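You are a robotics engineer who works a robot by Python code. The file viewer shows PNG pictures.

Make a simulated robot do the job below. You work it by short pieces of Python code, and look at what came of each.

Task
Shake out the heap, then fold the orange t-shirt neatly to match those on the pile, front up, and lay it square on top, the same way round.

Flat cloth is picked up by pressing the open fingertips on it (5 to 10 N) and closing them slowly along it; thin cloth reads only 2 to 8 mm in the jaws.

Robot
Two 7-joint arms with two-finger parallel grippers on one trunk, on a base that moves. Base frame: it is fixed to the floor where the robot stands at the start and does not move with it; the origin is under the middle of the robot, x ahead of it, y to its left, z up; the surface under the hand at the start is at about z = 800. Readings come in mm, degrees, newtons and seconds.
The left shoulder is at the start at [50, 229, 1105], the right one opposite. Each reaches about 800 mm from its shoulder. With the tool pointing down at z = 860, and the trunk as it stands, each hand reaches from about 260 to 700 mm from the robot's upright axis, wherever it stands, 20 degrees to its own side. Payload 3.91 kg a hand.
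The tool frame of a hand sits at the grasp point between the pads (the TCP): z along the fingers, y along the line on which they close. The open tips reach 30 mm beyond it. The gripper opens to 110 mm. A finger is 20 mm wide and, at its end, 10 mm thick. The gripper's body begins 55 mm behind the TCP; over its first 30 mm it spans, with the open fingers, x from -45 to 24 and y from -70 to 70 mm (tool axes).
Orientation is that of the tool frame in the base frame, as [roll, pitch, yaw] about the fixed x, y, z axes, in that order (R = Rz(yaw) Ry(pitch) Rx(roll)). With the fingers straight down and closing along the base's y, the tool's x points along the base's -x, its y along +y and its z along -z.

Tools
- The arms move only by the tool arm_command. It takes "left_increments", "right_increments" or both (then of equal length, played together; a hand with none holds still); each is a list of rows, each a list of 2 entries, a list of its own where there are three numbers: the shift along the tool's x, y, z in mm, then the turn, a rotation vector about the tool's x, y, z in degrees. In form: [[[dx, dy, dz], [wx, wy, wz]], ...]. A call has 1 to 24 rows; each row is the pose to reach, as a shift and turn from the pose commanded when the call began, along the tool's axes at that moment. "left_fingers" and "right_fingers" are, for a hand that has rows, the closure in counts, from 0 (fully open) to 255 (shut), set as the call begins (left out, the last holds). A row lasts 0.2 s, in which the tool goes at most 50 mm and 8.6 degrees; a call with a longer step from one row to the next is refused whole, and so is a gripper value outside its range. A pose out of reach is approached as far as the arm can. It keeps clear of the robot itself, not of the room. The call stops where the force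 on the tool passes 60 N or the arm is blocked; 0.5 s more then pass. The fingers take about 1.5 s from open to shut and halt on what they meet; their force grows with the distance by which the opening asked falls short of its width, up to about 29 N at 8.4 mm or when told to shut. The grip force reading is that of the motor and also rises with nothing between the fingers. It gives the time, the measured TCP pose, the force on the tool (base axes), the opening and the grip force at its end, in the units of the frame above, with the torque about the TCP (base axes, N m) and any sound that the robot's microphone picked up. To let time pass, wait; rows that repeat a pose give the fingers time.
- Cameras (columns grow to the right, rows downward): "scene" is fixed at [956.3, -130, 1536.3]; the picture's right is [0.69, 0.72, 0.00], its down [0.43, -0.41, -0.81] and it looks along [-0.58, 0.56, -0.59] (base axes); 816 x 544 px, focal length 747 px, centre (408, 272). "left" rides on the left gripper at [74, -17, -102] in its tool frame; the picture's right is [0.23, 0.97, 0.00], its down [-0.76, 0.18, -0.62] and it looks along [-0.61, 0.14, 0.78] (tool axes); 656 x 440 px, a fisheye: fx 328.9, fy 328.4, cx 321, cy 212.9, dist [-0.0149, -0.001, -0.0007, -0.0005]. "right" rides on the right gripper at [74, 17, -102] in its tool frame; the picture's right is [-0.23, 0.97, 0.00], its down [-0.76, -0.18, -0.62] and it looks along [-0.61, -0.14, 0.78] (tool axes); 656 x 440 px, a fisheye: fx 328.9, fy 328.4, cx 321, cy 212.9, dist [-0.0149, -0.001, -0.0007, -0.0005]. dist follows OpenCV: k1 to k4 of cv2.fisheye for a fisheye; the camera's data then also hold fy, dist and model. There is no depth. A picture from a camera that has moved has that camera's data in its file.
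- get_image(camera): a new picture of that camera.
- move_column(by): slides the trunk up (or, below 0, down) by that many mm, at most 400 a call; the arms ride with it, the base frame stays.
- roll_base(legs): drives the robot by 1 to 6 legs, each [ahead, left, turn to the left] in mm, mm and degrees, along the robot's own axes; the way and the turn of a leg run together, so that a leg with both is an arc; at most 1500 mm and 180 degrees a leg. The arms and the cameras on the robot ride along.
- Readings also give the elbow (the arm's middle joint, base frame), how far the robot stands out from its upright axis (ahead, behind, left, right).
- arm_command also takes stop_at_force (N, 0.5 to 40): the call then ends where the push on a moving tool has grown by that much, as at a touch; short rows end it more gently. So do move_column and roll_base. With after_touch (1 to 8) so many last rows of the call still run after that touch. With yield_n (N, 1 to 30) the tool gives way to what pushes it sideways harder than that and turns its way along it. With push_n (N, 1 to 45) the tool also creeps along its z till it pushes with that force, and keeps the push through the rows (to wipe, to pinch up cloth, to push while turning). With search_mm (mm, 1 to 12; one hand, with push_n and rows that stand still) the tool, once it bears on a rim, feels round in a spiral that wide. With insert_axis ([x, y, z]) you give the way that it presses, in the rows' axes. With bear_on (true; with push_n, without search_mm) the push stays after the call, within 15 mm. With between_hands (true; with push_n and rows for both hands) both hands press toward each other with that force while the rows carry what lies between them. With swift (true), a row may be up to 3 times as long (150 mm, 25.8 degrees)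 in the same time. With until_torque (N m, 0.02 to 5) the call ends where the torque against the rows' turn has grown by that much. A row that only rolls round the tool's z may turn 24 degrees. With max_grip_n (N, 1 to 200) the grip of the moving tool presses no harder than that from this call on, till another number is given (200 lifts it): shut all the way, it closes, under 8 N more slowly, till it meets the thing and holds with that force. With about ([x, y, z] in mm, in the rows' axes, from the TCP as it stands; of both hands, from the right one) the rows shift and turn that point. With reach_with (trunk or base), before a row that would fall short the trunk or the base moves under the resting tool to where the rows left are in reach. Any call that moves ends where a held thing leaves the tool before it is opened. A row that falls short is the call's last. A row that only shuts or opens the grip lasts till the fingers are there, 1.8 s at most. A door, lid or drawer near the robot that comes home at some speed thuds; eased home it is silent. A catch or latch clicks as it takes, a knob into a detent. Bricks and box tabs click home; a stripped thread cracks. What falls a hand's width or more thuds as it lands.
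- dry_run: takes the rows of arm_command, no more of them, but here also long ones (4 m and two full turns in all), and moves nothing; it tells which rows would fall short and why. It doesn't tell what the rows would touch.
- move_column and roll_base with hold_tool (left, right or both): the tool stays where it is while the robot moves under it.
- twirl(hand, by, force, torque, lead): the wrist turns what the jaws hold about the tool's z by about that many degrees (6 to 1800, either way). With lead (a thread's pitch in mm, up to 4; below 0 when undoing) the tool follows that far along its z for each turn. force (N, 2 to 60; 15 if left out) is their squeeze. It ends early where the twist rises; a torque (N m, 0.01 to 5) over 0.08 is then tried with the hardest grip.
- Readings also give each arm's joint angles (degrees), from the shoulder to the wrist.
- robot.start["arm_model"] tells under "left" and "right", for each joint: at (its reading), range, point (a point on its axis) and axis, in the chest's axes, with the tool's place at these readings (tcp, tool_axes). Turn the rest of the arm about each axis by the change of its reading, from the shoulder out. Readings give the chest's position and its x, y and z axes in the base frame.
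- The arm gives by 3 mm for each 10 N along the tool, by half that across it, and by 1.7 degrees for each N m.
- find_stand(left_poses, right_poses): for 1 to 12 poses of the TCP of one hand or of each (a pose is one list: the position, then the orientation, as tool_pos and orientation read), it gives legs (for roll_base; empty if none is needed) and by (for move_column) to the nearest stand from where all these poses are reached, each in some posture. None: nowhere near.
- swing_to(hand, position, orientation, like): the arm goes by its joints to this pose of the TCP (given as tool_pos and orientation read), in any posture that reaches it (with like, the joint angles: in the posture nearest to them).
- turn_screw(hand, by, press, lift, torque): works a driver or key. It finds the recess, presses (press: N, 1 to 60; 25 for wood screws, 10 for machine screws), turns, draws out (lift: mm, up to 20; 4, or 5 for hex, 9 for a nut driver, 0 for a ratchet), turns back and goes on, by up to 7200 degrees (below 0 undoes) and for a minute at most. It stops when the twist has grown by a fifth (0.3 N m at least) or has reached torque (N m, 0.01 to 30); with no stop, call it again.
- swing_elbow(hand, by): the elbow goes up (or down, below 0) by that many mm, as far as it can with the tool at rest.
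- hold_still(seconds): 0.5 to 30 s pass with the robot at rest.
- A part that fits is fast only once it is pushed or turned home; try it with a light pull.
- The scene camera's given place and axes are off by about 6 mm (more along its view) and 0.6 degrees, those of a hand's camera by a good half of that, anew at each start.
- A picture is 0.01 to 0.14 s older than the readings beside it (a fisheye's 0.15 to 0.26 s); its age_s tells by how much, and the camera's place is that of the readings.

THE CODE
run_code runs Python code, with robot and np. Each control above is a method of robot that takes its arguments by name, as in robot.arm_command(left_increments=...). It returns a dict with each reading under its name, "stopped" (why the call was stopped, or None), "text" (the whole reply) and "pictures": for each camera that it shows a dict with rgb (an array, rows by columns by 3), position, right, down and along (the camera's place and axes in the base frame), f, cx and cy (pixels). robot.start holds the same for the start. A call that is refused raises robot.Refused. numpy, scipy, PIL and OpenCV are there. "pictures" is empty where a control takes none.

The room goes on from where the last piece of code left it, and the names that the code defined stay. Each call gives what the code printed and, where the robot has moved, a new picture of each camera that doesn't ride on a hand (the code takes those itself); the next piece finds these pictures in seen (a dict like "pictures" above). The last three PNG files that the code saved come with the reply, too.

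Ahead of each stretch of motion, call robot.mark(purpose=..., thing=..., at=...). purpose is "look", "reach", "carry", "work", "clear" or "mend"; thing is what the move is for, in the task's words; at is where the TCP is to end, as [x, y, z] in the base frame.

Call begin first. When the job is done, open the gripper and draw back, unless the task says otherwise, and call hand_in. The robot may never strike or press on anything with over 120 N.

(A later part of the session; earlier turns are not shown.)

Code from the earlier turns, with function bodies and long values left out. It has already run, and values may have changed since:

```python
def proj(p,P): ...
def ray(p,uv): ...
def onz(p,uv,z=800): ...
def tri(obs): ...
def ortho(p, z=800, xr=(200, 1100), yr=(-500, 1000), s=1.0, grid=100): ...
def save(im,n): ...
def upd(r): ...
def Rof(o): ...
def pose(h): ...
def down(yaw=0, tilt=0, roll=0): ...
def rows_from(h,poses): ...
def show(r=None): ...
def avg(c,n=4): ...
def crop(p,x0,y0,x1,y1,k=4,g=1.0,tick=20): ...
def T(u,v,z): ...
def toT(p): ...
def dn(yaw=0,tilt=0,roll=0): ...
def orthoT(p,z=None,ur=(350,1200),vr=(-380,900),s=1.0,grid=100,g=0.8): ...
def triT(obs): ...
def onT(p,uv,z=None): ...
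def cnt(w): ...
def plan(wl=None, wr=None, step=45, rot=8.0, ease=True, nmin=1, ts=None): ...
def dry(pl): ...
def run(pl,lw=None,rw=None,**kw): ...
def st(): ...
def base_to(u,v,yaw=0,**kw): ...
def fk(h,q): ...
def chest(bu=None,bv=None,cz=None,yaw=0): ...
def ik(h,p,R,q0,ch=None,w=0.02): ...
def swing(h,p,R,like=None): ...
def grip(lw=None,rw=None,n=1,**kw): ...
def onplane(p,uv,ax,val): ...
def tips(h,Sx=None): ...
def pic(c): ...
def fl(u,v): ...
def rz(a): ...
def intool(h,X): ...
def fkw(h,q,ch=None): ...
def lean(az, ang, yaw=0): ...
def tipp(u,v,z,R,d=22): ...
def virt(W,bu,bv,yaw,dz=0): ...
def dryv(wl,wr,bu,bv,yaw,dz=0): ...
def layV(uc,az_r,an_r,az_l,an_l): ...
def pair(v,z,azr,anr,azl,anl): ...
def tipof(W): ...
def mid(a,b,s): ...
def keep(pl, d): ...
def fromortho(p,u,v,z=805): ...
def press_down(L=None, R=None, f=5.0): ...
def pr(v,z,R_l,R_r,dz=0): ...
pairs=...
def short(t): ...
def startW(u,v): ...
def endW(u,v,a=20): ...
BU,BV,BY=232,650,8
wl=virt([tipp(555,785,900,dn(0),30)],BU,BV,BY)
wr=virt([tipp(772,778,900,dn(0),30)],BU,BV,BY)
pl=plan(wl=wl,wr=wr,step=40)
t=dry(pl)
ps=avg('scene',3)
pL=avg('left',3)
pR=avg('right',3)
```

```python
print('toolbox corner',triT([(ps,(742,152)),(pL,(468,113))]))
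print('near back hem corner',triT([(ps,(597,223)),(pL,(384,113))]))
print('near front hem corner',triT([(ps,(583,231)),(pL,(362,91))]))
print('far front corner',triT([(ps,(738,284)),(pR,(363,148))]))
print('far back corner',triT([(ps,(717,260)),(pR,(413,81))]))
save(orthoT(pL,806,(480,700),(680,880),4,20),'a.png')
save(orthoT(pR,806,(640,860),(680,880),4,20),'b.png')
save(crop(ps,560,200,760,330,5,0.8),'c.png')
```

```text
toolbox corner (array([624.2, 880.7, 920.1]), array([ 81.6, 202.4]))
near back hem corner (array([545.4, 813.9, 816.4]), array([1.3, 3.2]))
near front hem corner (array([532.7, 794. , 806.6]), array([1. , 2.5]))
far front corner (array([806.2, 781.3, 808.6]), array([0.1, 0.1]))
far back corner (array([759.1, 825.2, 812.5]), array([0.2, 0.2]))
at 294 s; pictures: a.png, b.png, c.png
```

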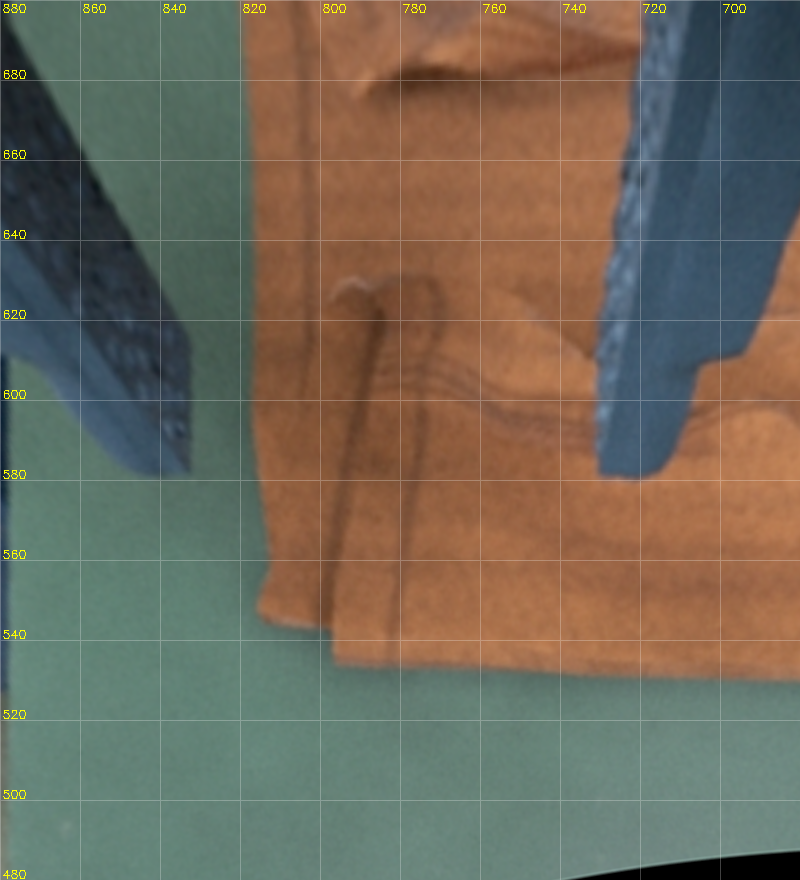

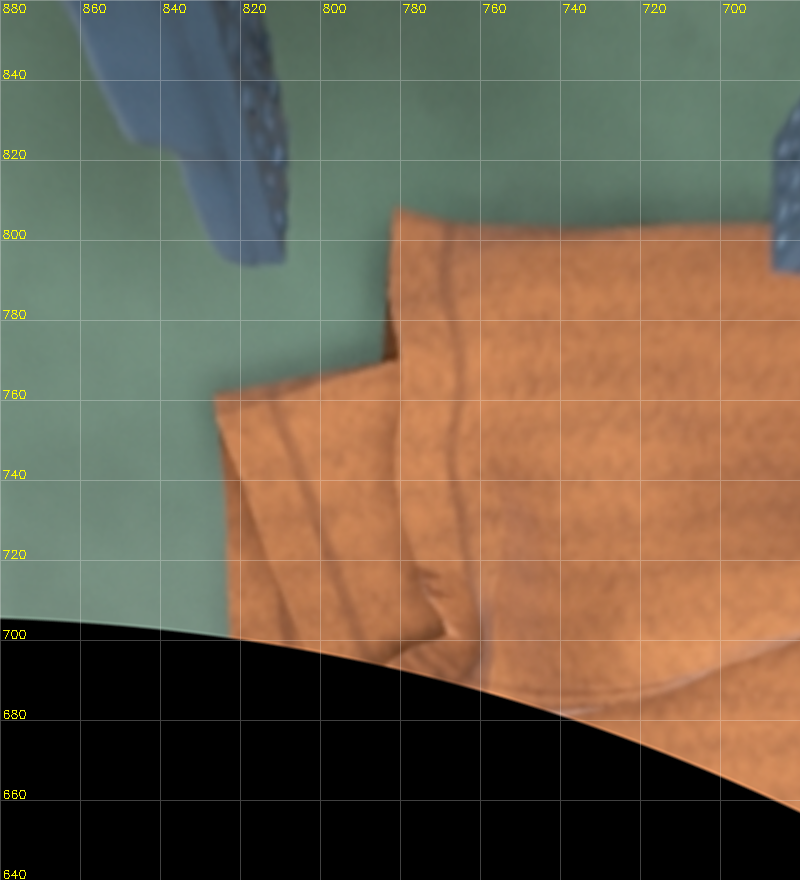

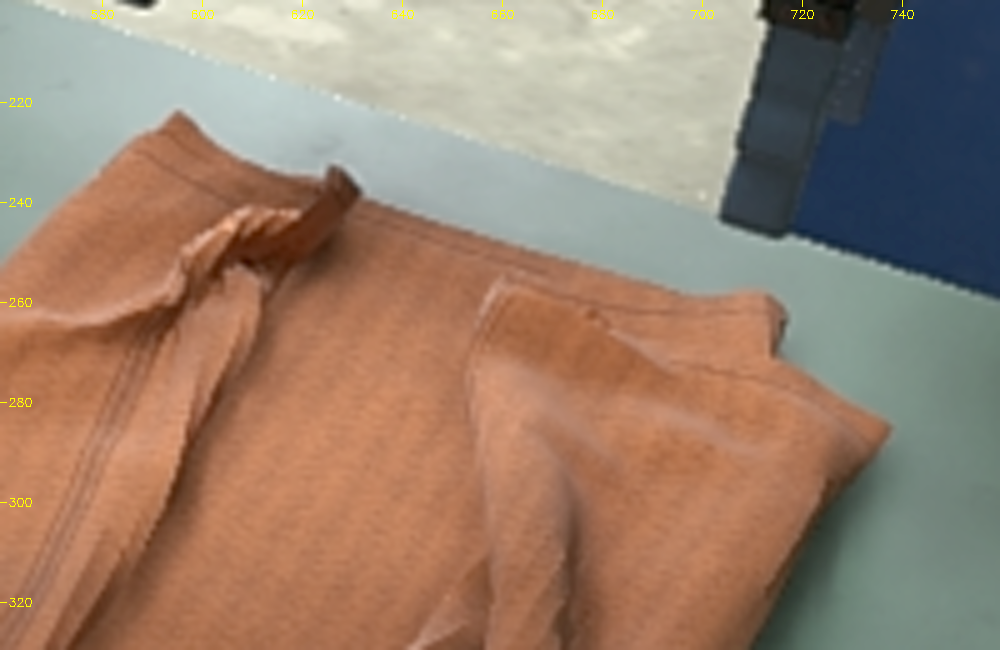

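```python
def vline(p,uv):
    a=np.array(onT(p,uv,800))[:2]; c=toT(np.array(p['position']))[:2]; return c,(a-c)/np.linalg.norm(a-c)
c1,d1=vline(ps,(742,152)); 
for uv in((446,180),(470,230),(495,282)):
    c2,d2=vline(pL,uv)
    s=np.linalg.solve(np.c_[d1,-d2],c2-c1); print((c1+s[0]*d1).round(0))
for z in (900,950,1000): print(z,np.round(onT(ps,(742,152),z)),np.round(onT(ps,(815,166),z)))
save(crop(pL,380,60,656,400,3,0.6),'a.png')
```

```text
[ 720. 1038.]
[ 721. 1034.]
[ 720. 1036.]
900 [ 716. 1070.  900.] [ 840. 1087.  900.]
950 [731. 960. 950.] [845. 976. 950.]
1000 [ 746.  851. 1000.] [ 850.  865. 1000.]
at 294 s; pictures: a.png
```

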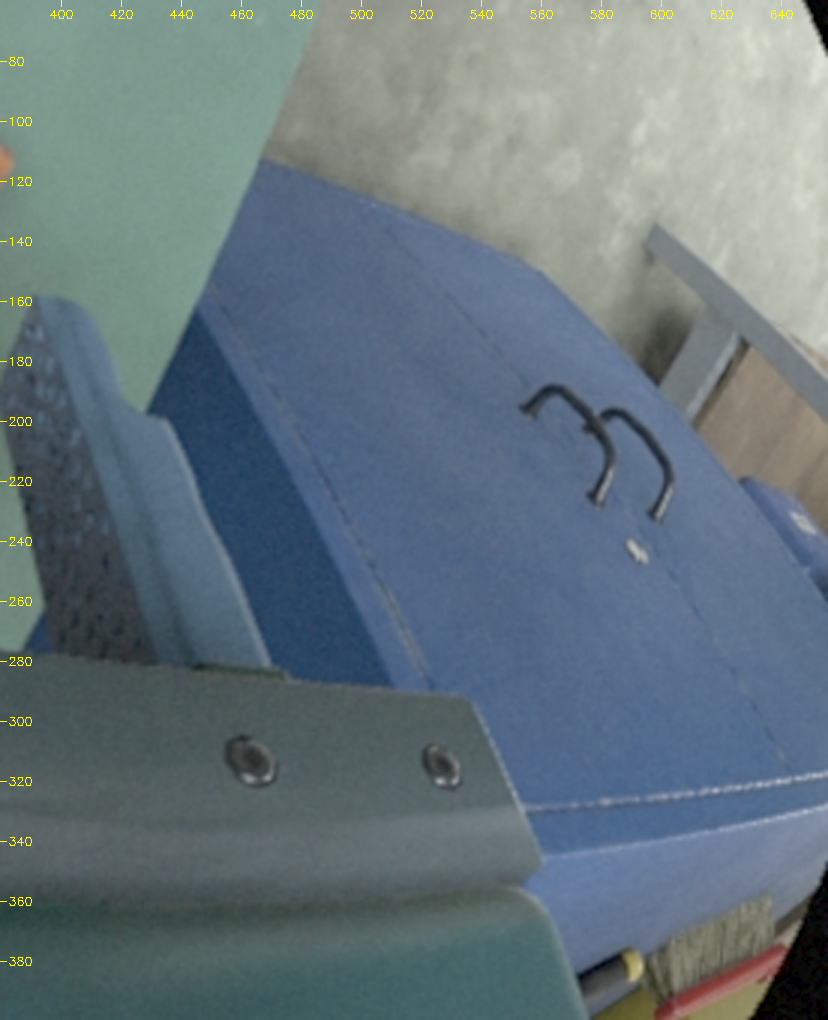

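```python
RG=lean(-90,4,0)
wl=[tipp(560,790,850,RG,30),tipp(562,793,815,RG,30),tipp(562,793,806,RG,30)]
wr=[tipp(762,787,850,RG,30),tipp(762,792,815,RG,30),tipp(762,792,806,RG,30)]
pl=plan(wl=wl,wr=wr,step=18)
t=dry(pl); print(t,len(pl['left']))
if 'every' in t:
    robot.mark(purpose="reach",thing="hem corners of the orange t-shirt",at=list(map(float,wr[-1][0])))
    r=run(pl,lw=57,rw=78); st()
ps=avg('scene',2); pL=avg('left',2); pR=avg('right',2)
save(pL['rgb'],'b.png'); save(pR['rgb'],'c.png')
```

```text
every row is in reach 7
  >> ["left joints allow a turn about the tool's z of: [240.0, -100.0]", "right joints allow a turn about the tool's z of: [300.0, -40.0]", 'stops so far: 3']
left T [562.2 794.5 835.6] z [-0.   -0.07 -1.  ] y [ 0.    1.   -0.07] F [-0.3  0.3  0.4] w 57.4 g 0.1 J [ 79  41 -92 121  80 -83  73] el [ 456. 1088. 1047.]
right T [762.2 794.  835.5] z [-0.   -0.07 -1.  ] y [ 0.    1.   -0.07] F [-0.1  0.6 -0.4] w 77.8 g 0.1 J [  85  -24 -107   17  -80   85 -131] el [ 551.  597. 1065.]
t 296.2 base T [221. 636.] 7.7 chest z 1092.7 out [610.0, 300.0, 480.0, 300.0]
at 296 s; pictures: scene, b.png, c.png
```

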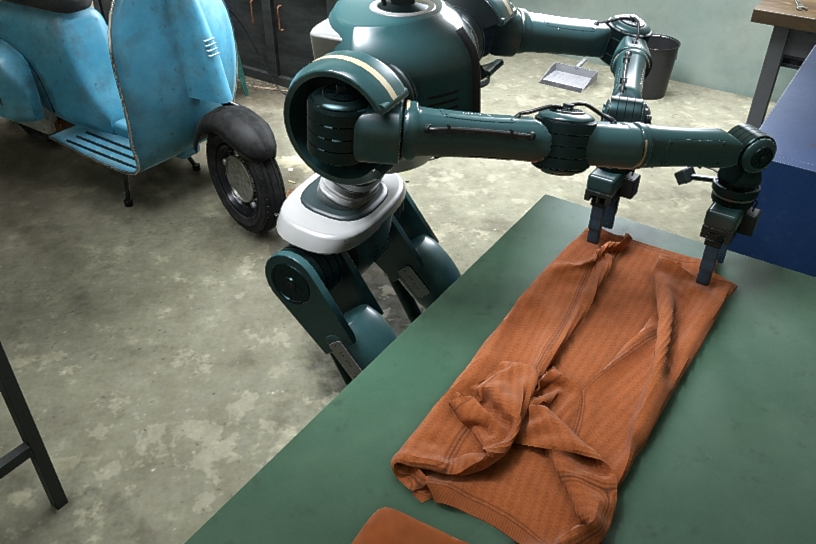

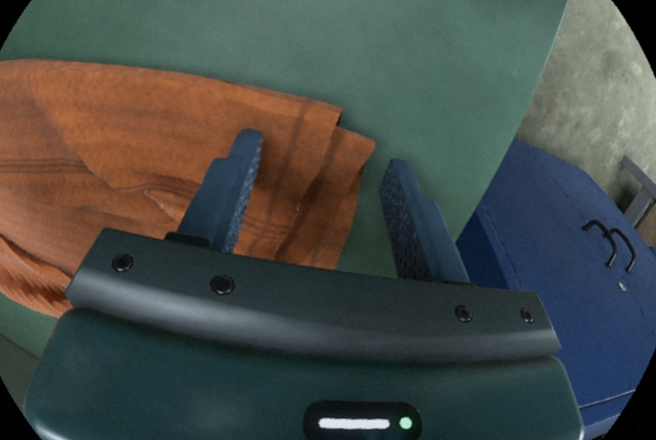

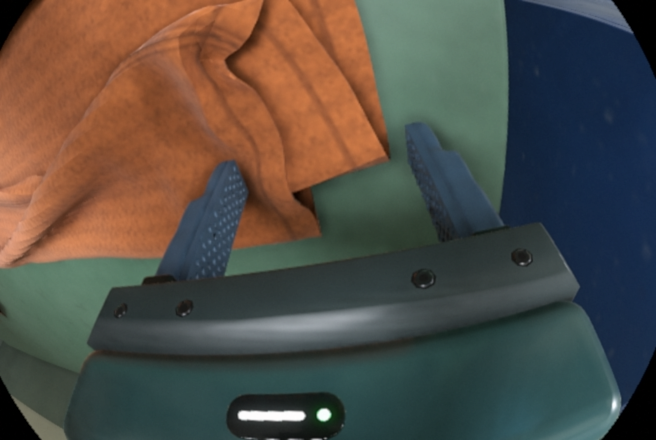

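```python
robot.mark(purpose="reach",thing="hem corners of the orange t-shirt",at=list(map(float,T(762,794,831))))
wl=[tipp(562,792.5,801.5,RG,30)]; wr=[tipp(762,792,801.5,RG,30)]
r=run(plan(wl=wl,wr=wr,step=2.5),stop_at_force=9); st()
```

```text
>> ["left joints allow a turn about the tool's z of: [240.0, -100.0]", "right joints allow a turn about the tool's z of: [300.0, -40.0]", 'stops so far: 3']
left T [561.  795.  832.3] z [ 0.   -0.07 -1.  ] y [-0.    1.   -0.07] F [ 1.2 -0.9  2.2] w 57.4 g 0.0 J [ 79  41 -93 121  79 -82  73] el [ 454. 1089. 1047.]
right T [762.3 793.7 833.9] z [ 0.   -0.06 -1.  ] y [-0.01  1.   -0.06] F [-1.  -1.6  4.2] w 77.6 g 0.0 J [  84  -24 -102   17  -85   85 -131] el [ 552.  595. 1061.]
t 298.0 base T [221. 636.] 7.7 chest z 1093.7 out [610.0, 300.0, 480.0, 300.0]
at 298 s; pictures: scene
```

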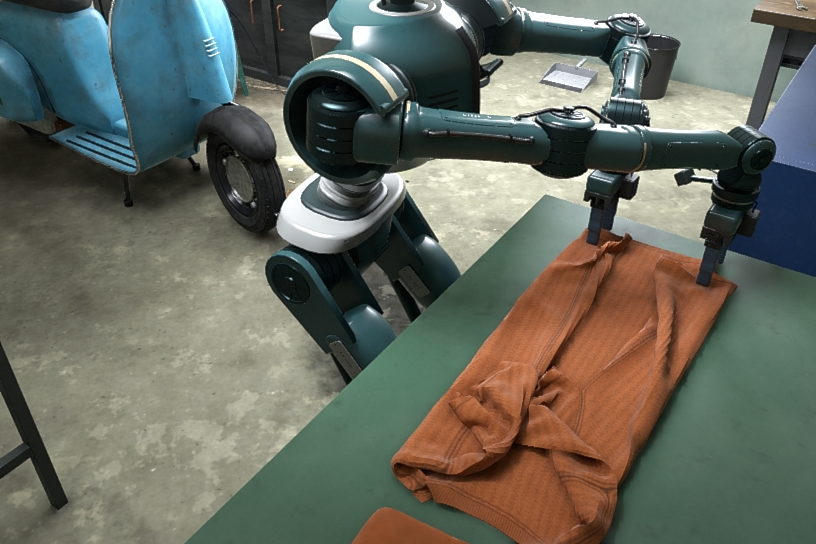

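```python
robot.mark(purpose="reach",thing="hem corners of the orange t-shirt",at=list(map(float,T(762,764,830))))
pl={'left':[tipp(562,v,z,RG,30) for v,z in zip((788,782,776,772,772,772,772),(800.7,800.3,800.2,800.2,800.2,800.2,800.2))],
    'right':[tipp(762,v,z,RG,30) for v,z in zip((787,781,775,769,764,761,761),(801.5,801.1,800.8,800.6,800.5,800.5,800.5))]}
r=run(pl,lw=0,rw=0); st()
ps=avg('scene',2); pL=avg('left',2); pR=avg('right',2)
save(pL['rgb'],'b.png'); save(pR['rgb'],'c.png')
```

```text
  >> ["left joints allow a turn about the tool's z of: [250.0, -100.0]", "right joints allow a turn about the tool's z of: [290.0, -50.0]", 'stops so far: 3']
left T [562.4 773.6 832.9] z [ 0.   -0.07 -1.  ] y [ 0.    1.   -0.07] F [0.9 0.6 7.8] w 6.3 g 14.0 J [ 79  37 -92 119  79 -83  75] el [ 470. 1072. 1044.]
right T [761.7 763.1 834.1] z [ 0.   -0.07 -1.  ] y [ 0.    1.   -0.07] F [-1.2 -1.4 11.4] w 5.2 g 18.2 J [  86  -12 -102   37  -86   84 -123] el [ 584.  540. 1070.]
t 299.8 base T [221. 636.] 7.7 chest z 1093.5 out [600.0, 300.0, 460.0, 300.0]
at 300 s; pictures: scene, b.png, c.png
```

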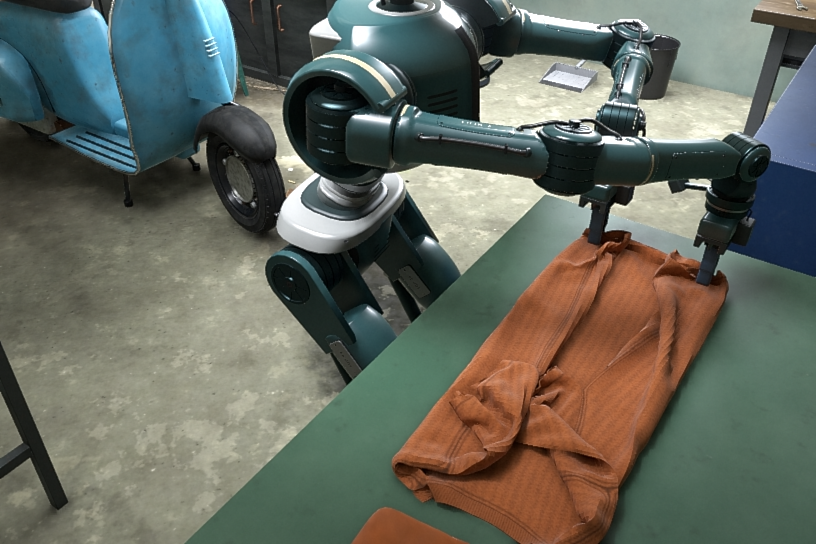

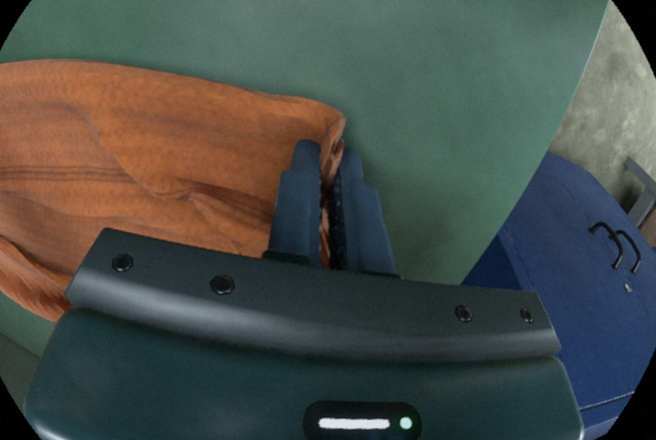

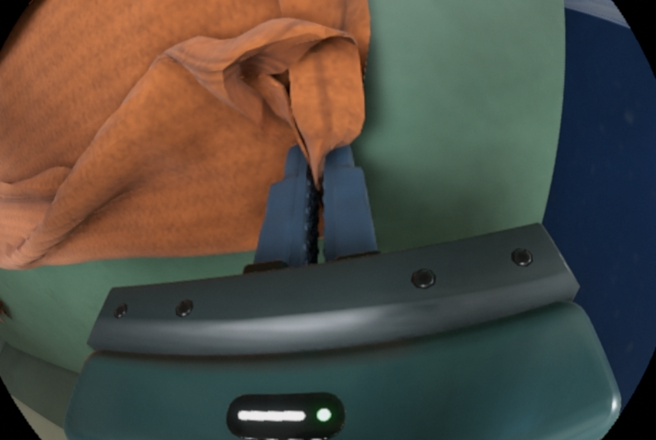

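```python
def hem(v,z,a,du=0): 
    R=lean(90,a,0); return tipp(562+du,v,z,R,30),tipp(762+du,v-9,z,R,30)
W=[hem(756,825,-4),hem(705,880,-2),hem(645,938,3)]
pl=plan(wl=[w[0] for w in W],wr=[w[1] for w in W],step=24)
t=dry(pl); print(t,len(pl['left']))
if 'every' in t:
    robot.mark(purpose="work",thing="orange t-shirt, fold hem onto shoulders",at=list(map(float,W[-1][1][0])))
    r=run(pl); st()
ps=avg('scene',3); pL=avg('left',2); pR=avg('right',2)
save(crop(ps,480,120,816,400,3,0.8),'a.png'); save(pL['rgb'],'b.png'); save(pR['rgb'],'c.png')
```

```text
every row is in reach 9
  >> ["left joints allow a turn about the tool's z of: [260.0, -80.0]", "right joints allow a turn about the tool's z of: [310.0, -50.0]", 'stops so far: 3']
left T [562.9 644.1 963.9] z [-0.01  0.05 -1.  ] y [-0.    1.    0.05] F [ 0.2  0.1 -0.1] w 5.0 g 29.3 J [ 95   8 -83 104  97 -99  90] el [ 542.  933. 1121.]
right T [762.8 635.4 962.5] z [-0.    0.05 -1.  ] y [-0.    1.    0.05] F [-0.3 -0.1 -0.2] w 4.3 g 29.0 J [  98   20  -91   74  -82   91 -118] el [ 605.  372. 1131.]
t 302.5 base T [221. 636.] 7.7 chest z 1090.9 out [580.0, 300.0, 300.0, 380.0]
at 303 s; pictures: scene, a.png, b.png, c.png
```

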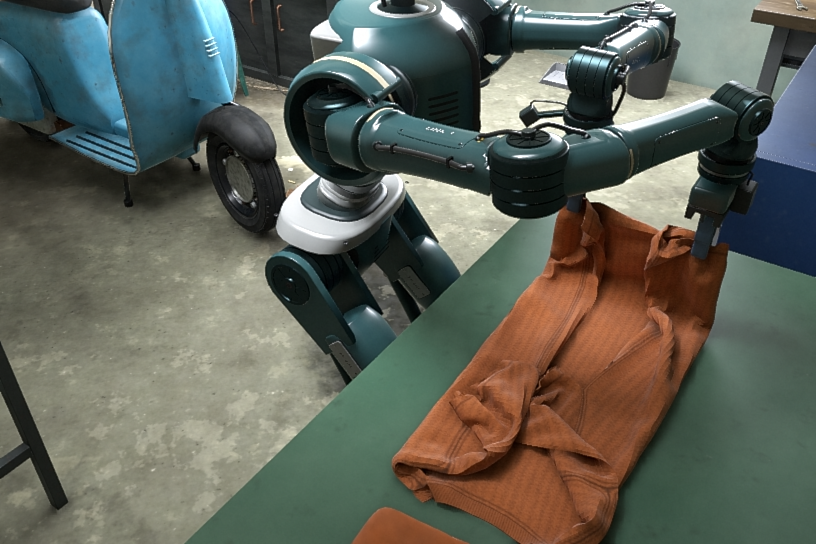

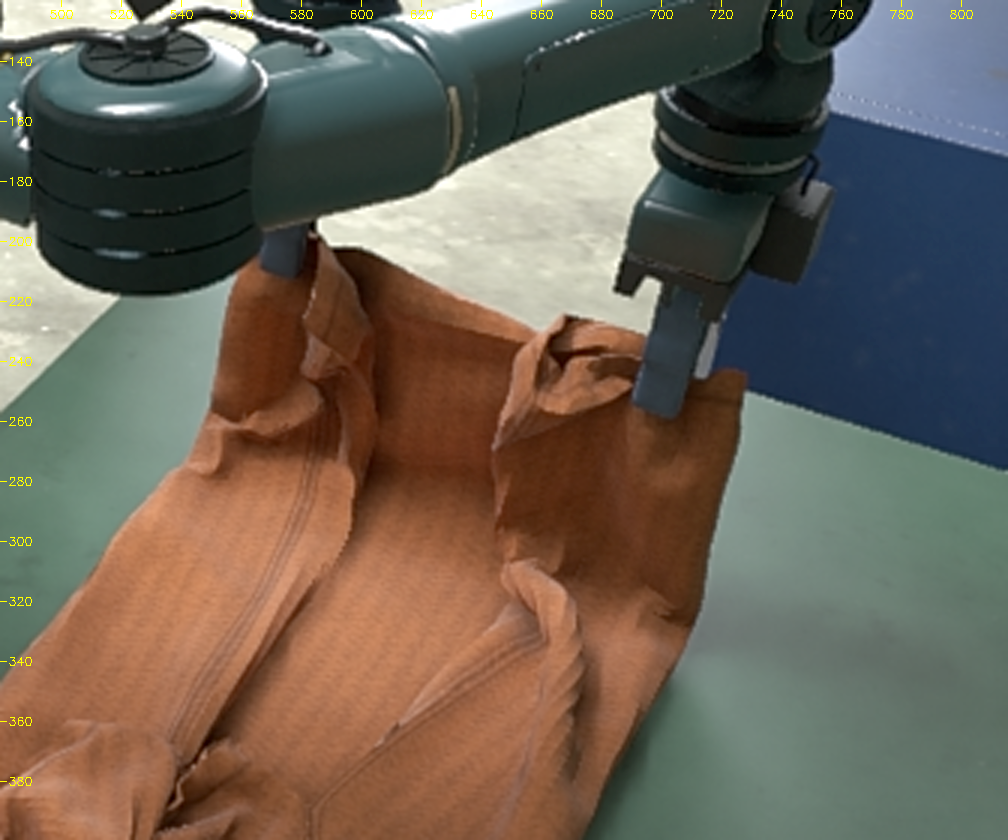

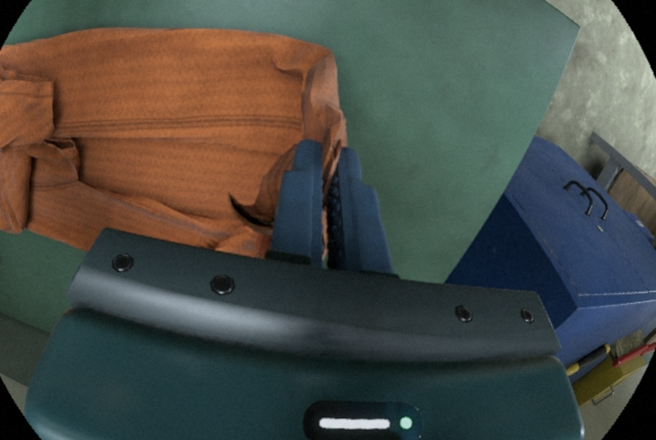

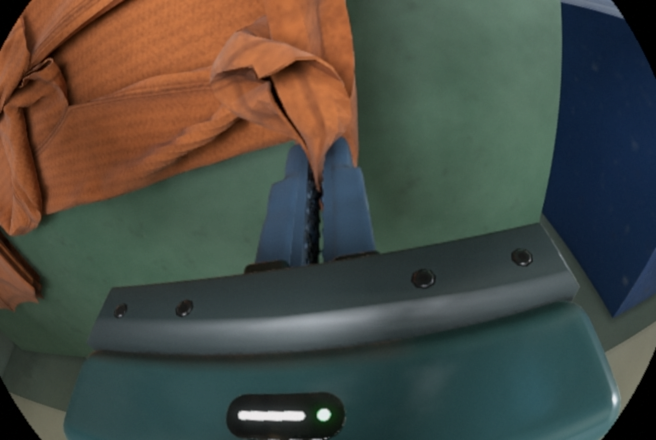

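```python
W=[hem(607,975,8)]
pl=plan(wl=[w[0] for w in W],wr=[w[1] for w in W],step=20)
E=[hem(260,900,18),hem(228,830,24),hem(205,830,24)]
t2=dryv([w[0] for w in E],[w[1] for w in E],218,306,7.7); print(short(t2))
t=dry(pl); print(t,len(pl['left']))
if 'every' in t and 'every' in t2:
    robot.mark(purpose="work",thing="orange t-shirt, fold hem onto shoulders",at=list(map(float,T(762,290,1005))))
    r=run(pl); 
    base_to(219,321,7.7); st()
ps=avg('scene',3); pL=avg('left',2); pR=avg('right',2)
save(orthoT(ps,803,(400,900),(80,900),1.3,50),'a.png'); save(pL['rgb'],'b.png'); save(pR['rgb'],'c.png')
```

```text
left hand would fall short: row 3 (row 3: joint 2, 6 at its end (1 is at the shoulder); short by 22.0 mm and 0.0 degrees; no clear posture reaches the last pose from here; it does with the base -71.0 mm ahead and -71.0 to the left
every row is in reach 3
at 303 s; pictures: scene, a.png, b.png, c.png
```

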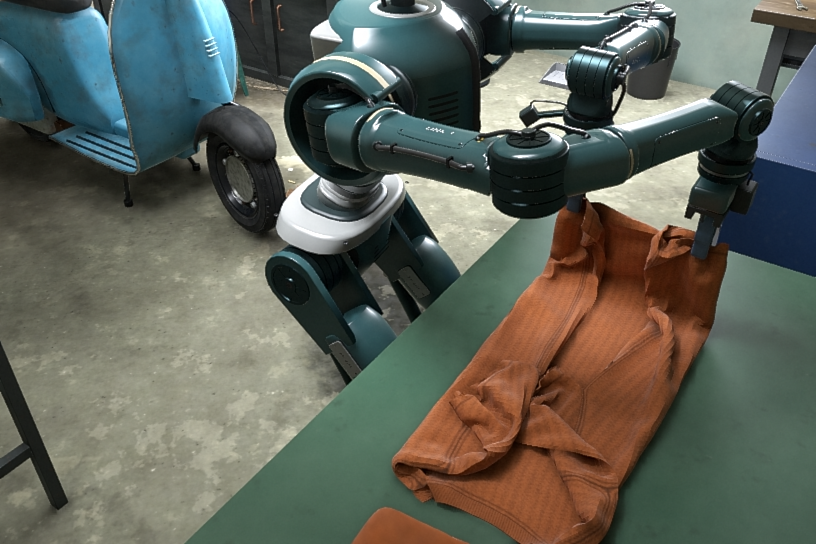

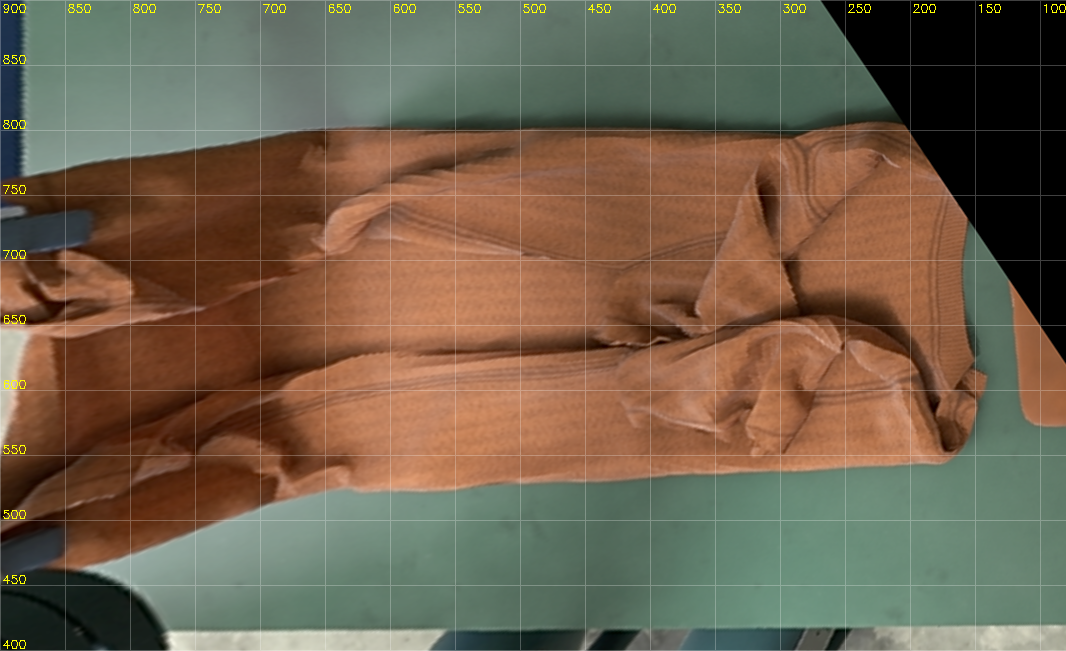

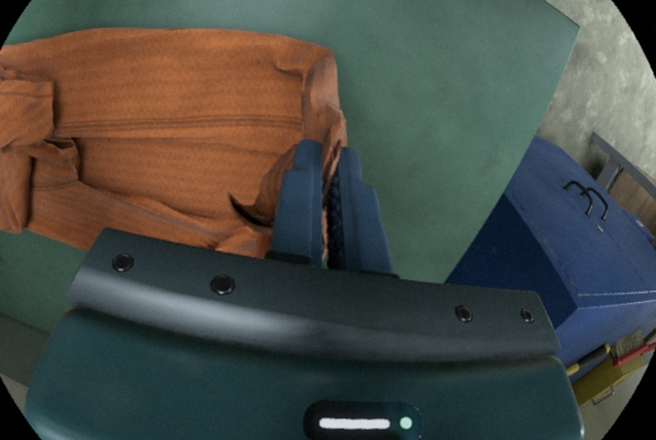

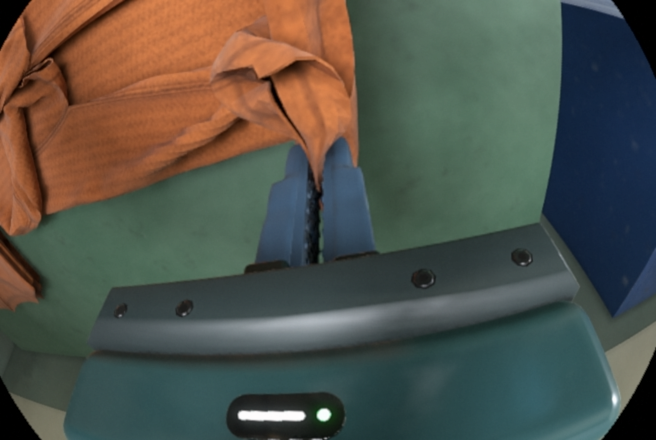

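```python
t2=dryv([w[0] for w in E],[w[1] for w in E],219,262,7.7); print(short(t2))
if 'every' in t2:
    robot.mark(purpose="work",thing="orange t-shirt, fold hem onto shoulders",at=list(map(float,T(762,265,965))))
    base_to(220,440,7.7); st()
ps=avg('scene',3); pL=avg('left',2); pR=avg('right',2)
save(orthoT(ps,803,(400,900),(80,900),1.3,50),'a.png'); save(pL['rgb'],'b.png'); save(pR['rgb'],'c.png')
```

```text
OK
left T [561.3 449.7 963.6] z [-0.01  0.05 -1.  ] y [-0.    1.    0.05] F [ 0.2 -0.  -0.5] w 5.0 g 28.5 J [ 95   8 -83 104  97 -99  90] el [ 541.  738. 1121.]
right T [760.5 439.7 962.3] z [-0.    0.05 -1.  ] y [0.   1.   0.05] F [-0.4 -0.  -0.3] w 4.3 g 29.2 J [  98   20  -91   74  -82   91 -118] el [ 602.  176. 1130.]
t 305.1 base T [215. 445.] 7.6 chest z 1090.9 out [580.0, 300.0, 300.0, 380.0]
at 305 s; pictures: scene, a.png, b.png, c.png
```

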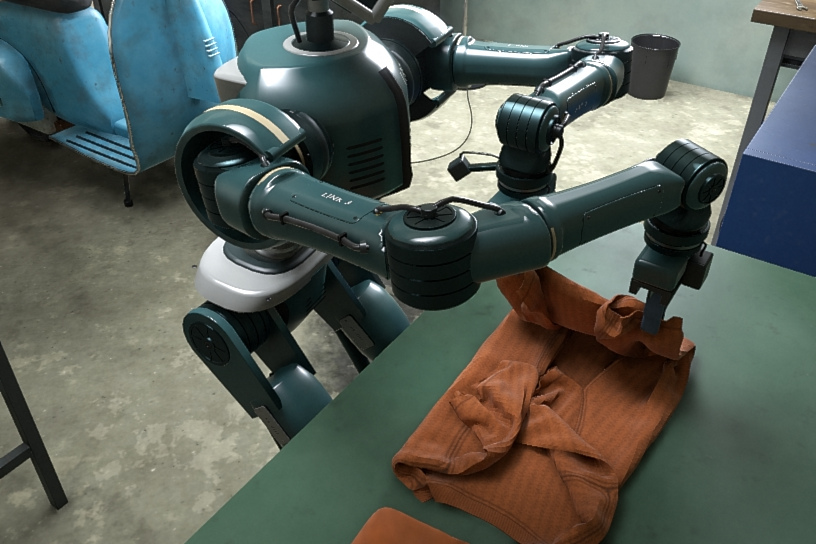

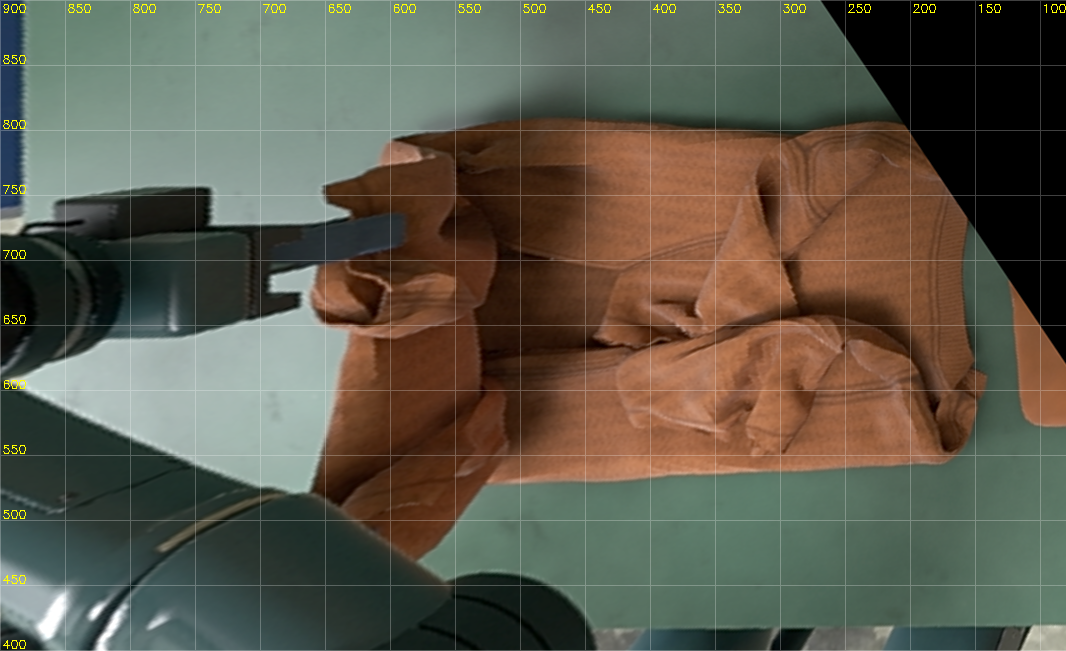

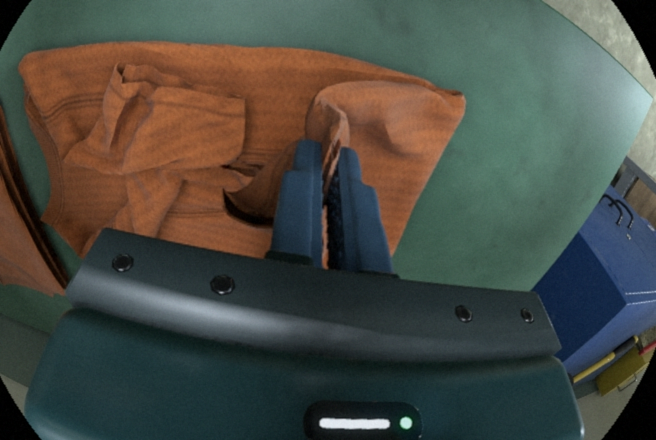

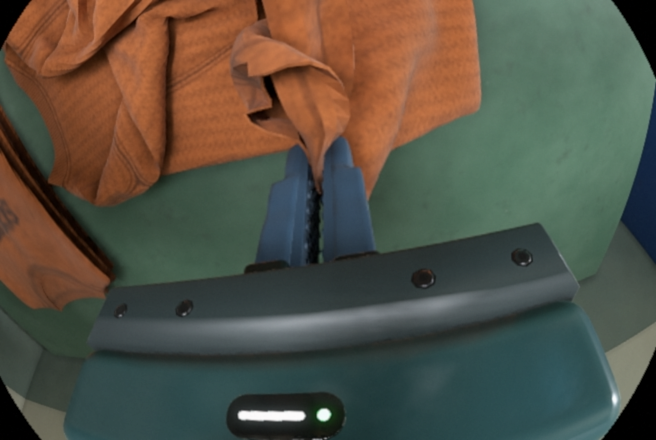

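```python
base_to(217,268,7.6); st()
ps=avg('scene',3); pL=avg('left',2); pR=avg('right',2)
save(orthoT(pL,812,(450,850),(100,650),1.8,50),'a.png'); save(pL['rgb'],'b.png'); save(pR['rgb'],'c.png')
```

```text
left T [561.9 270.8 963.5] z [-0.01  0.05 -1.  ] y [0.   1.   0.05] F [ 0.   0.2 -0.1] w 5.0 g 28.6 J [ 95   8 -83 104  97 -99  90] el [ 542.  559. 1121.]
right T [761.1 260.6 962. ] z [-0.    0.05 -1.  ] y [0.   1.   0.05] F [-0.2 -0.2 -0.3] w 4.3 g 29.0 J [  98   20  -91   74  -82   91 -118] el [ 602.   -2. 1130.]
t 307.3 base T [221. 268.] 7.4 chest z 1091.0 out [580.0, 300.0, 300.0, 380.0]
at 308 s; pictures: scene, a.png, b.png, c.png
```

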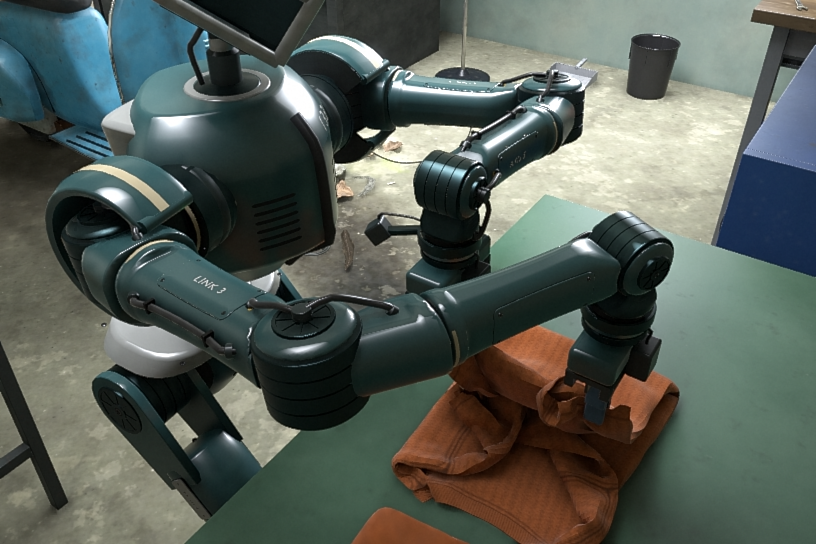

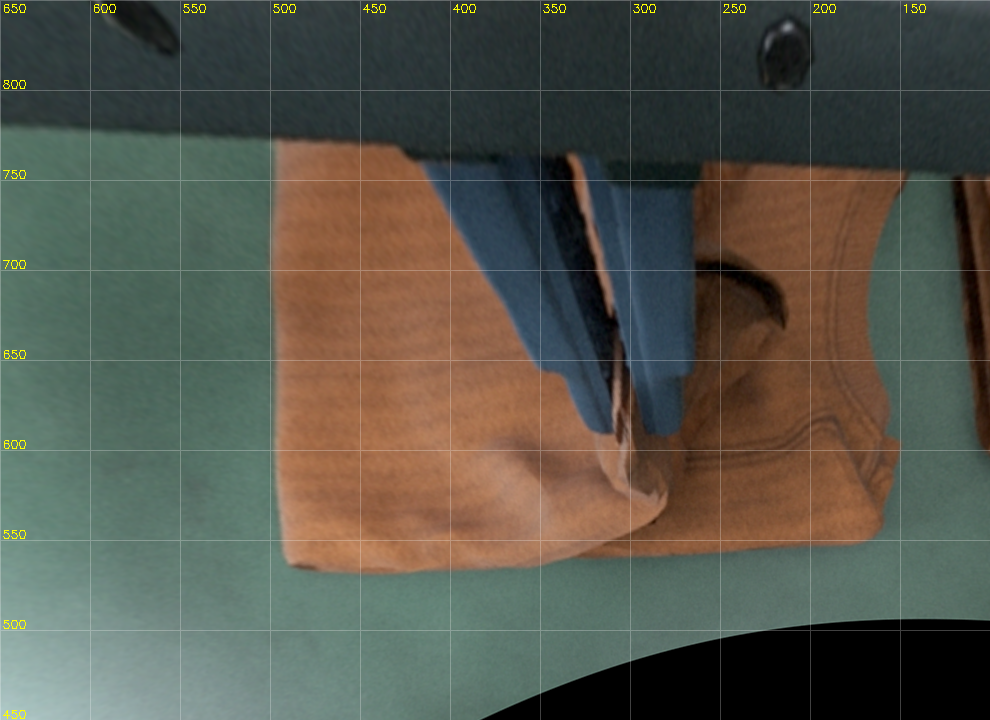

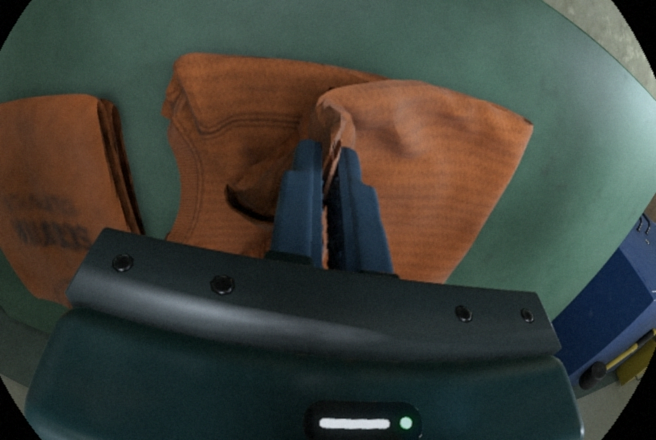

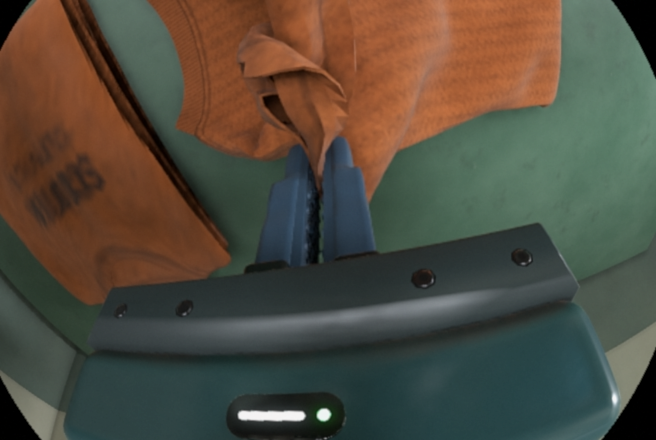

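```python
print('fold far corner R',np.round(onT(pR,(554,104),812)),'fold mid R',np.round(onT(pR,(561,10),812)),'collar far tip',np.round(onT(pR,(178,127),803)))
print('fold near corner L',np.round(onT(pL,(532,126),812)),'fold far L',np.round(onT(pL,(447,280),812)),'collar near tip',np.round(onT(pL,(162,112),803)))
def hem2(vl,vr,z,a,ul=566,ur=766):
    R=lean(90,a,0); return tipp(ul,vl,z,R,30),tipp(ur,vr,z,R,30)
W=[hem2(246,237,895,12,564,764),hem2(228,219,855,20),hem2(222,213,838,24)]
pl=plan(wl=[w[0] for w in W],wr=[w[1] for w in W],step=18)
t=dry(pl); print(t,len(pl['left']))
if 'every' in t:
    robot.mark(purpose="work",thing="orange t-shirt, fold hem onto shoulders",at=list(map(float,W[-1][1][0])))
    r=run(pl); st()
ps=avg('scene',3); pL=avg('left',2); pR=avg('right',2)
save(orthoT(pL,812,(450,850),(100,650),1.8,50),'a.png'); save(pL['rgb'],'b.png'); save(pR['rgb'],'c.png')
```

```text
fold far corner R [809. 494. 812.] fold mid R [714. 502. 812.] collar far tip [759. 141. 803.]
fold near corner L [538. 489. 812.] fold far L [765. 499. 812.] collar near tip [607. 148. 803.]
every row is in reach 7
  >> ["left joints allow a turn about the tool's z of: [260.0, -80.0]", "right joints allow a turn about the tool's z of: [330.0, -40.0]", 'stops so far: 3']
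left T [566.3 210.5 865.8] z [ 0.    0.4  -0.91] y [-0.    0.91  0.4 ] F [0.2 0.5 0.2] w 4.9 g 28.9 J [  92  -17 -102   80   94 -102   89] el [ 541.  427. 1100.]
right T [766.5 201.2 865.8] z [-0.    0.41 -0.91] y [-0.    0.91  0.41] F [-0.3  0.2  0. ] w 4.3 g 28.9 J [  81   39  -86   85  -81   69 -131] el [ 568. -101. 1054.]
t 310.4 base T [217. 264.] 7.6 chest z 1091.2 out [580.0, 300.0, 300.0, 470.0]
at 310 s; pictures: scene, a.png, b.png, c.png
```

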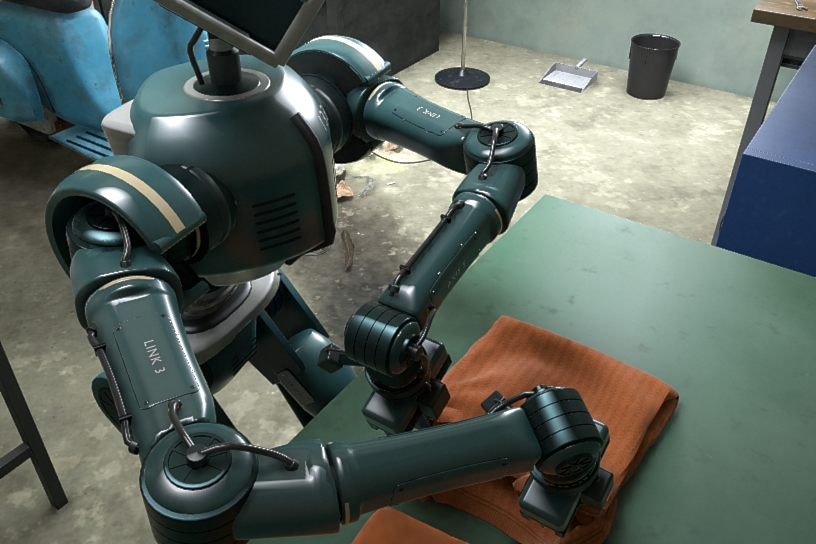

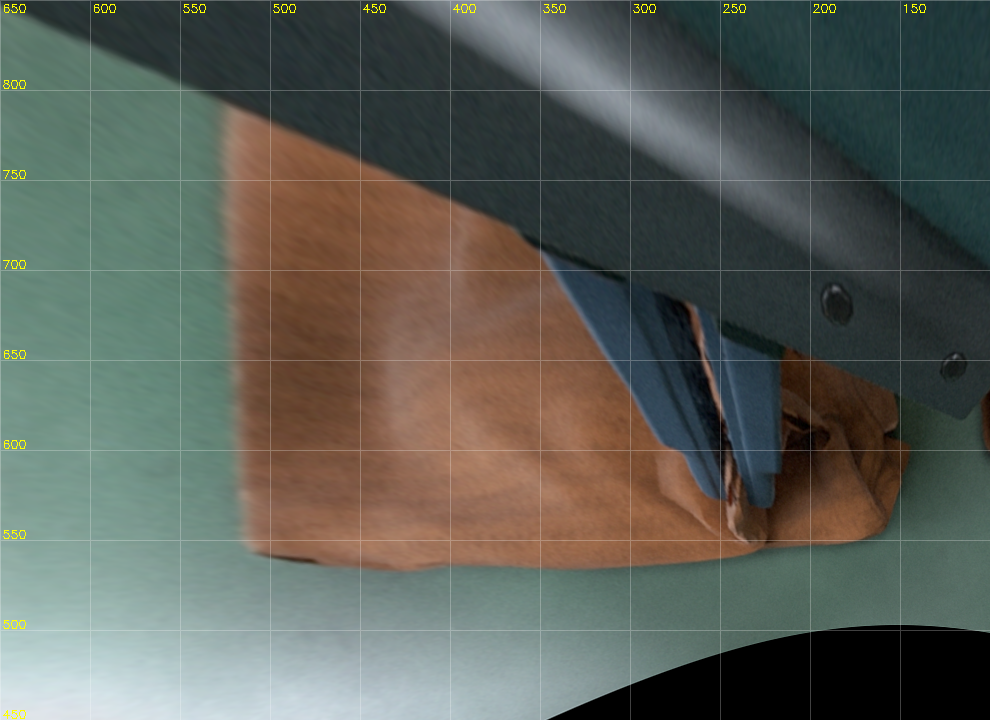

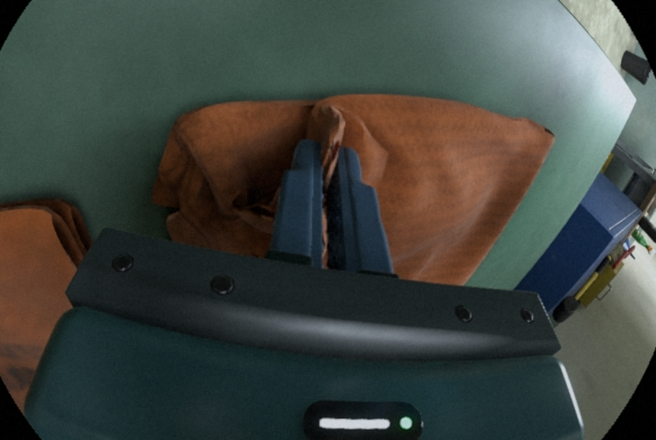

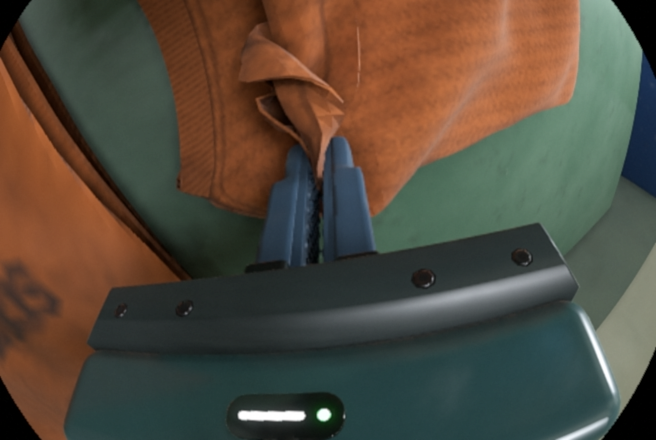

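```python
print('near',triT([(ps,(503,316)),(pL,(553,136))]))
print('far',triT([(ps,(679,396)),(pR,(571,100))]))
print('collar far',np.round(onT(pR,(178,189),803)),'collar near',np.round(onT(pL,(153,198),803)))
save(crop(ps,430,290,700,500,4,0.8),'a.png')
save(orthoT(pR,822,(600,860),(100,560),2,50),'b.png')
```

```text
near (array([538.2, 474.2, 825.3]), array([0.8, 1.2]))
far (array([805.2, 465.6, 825.6]), array([5.2, 6.3]))
collar far [763. 144. 803.] collar near [607. 145. 803.]
at 310 s; pictures: a.png, b.png
```

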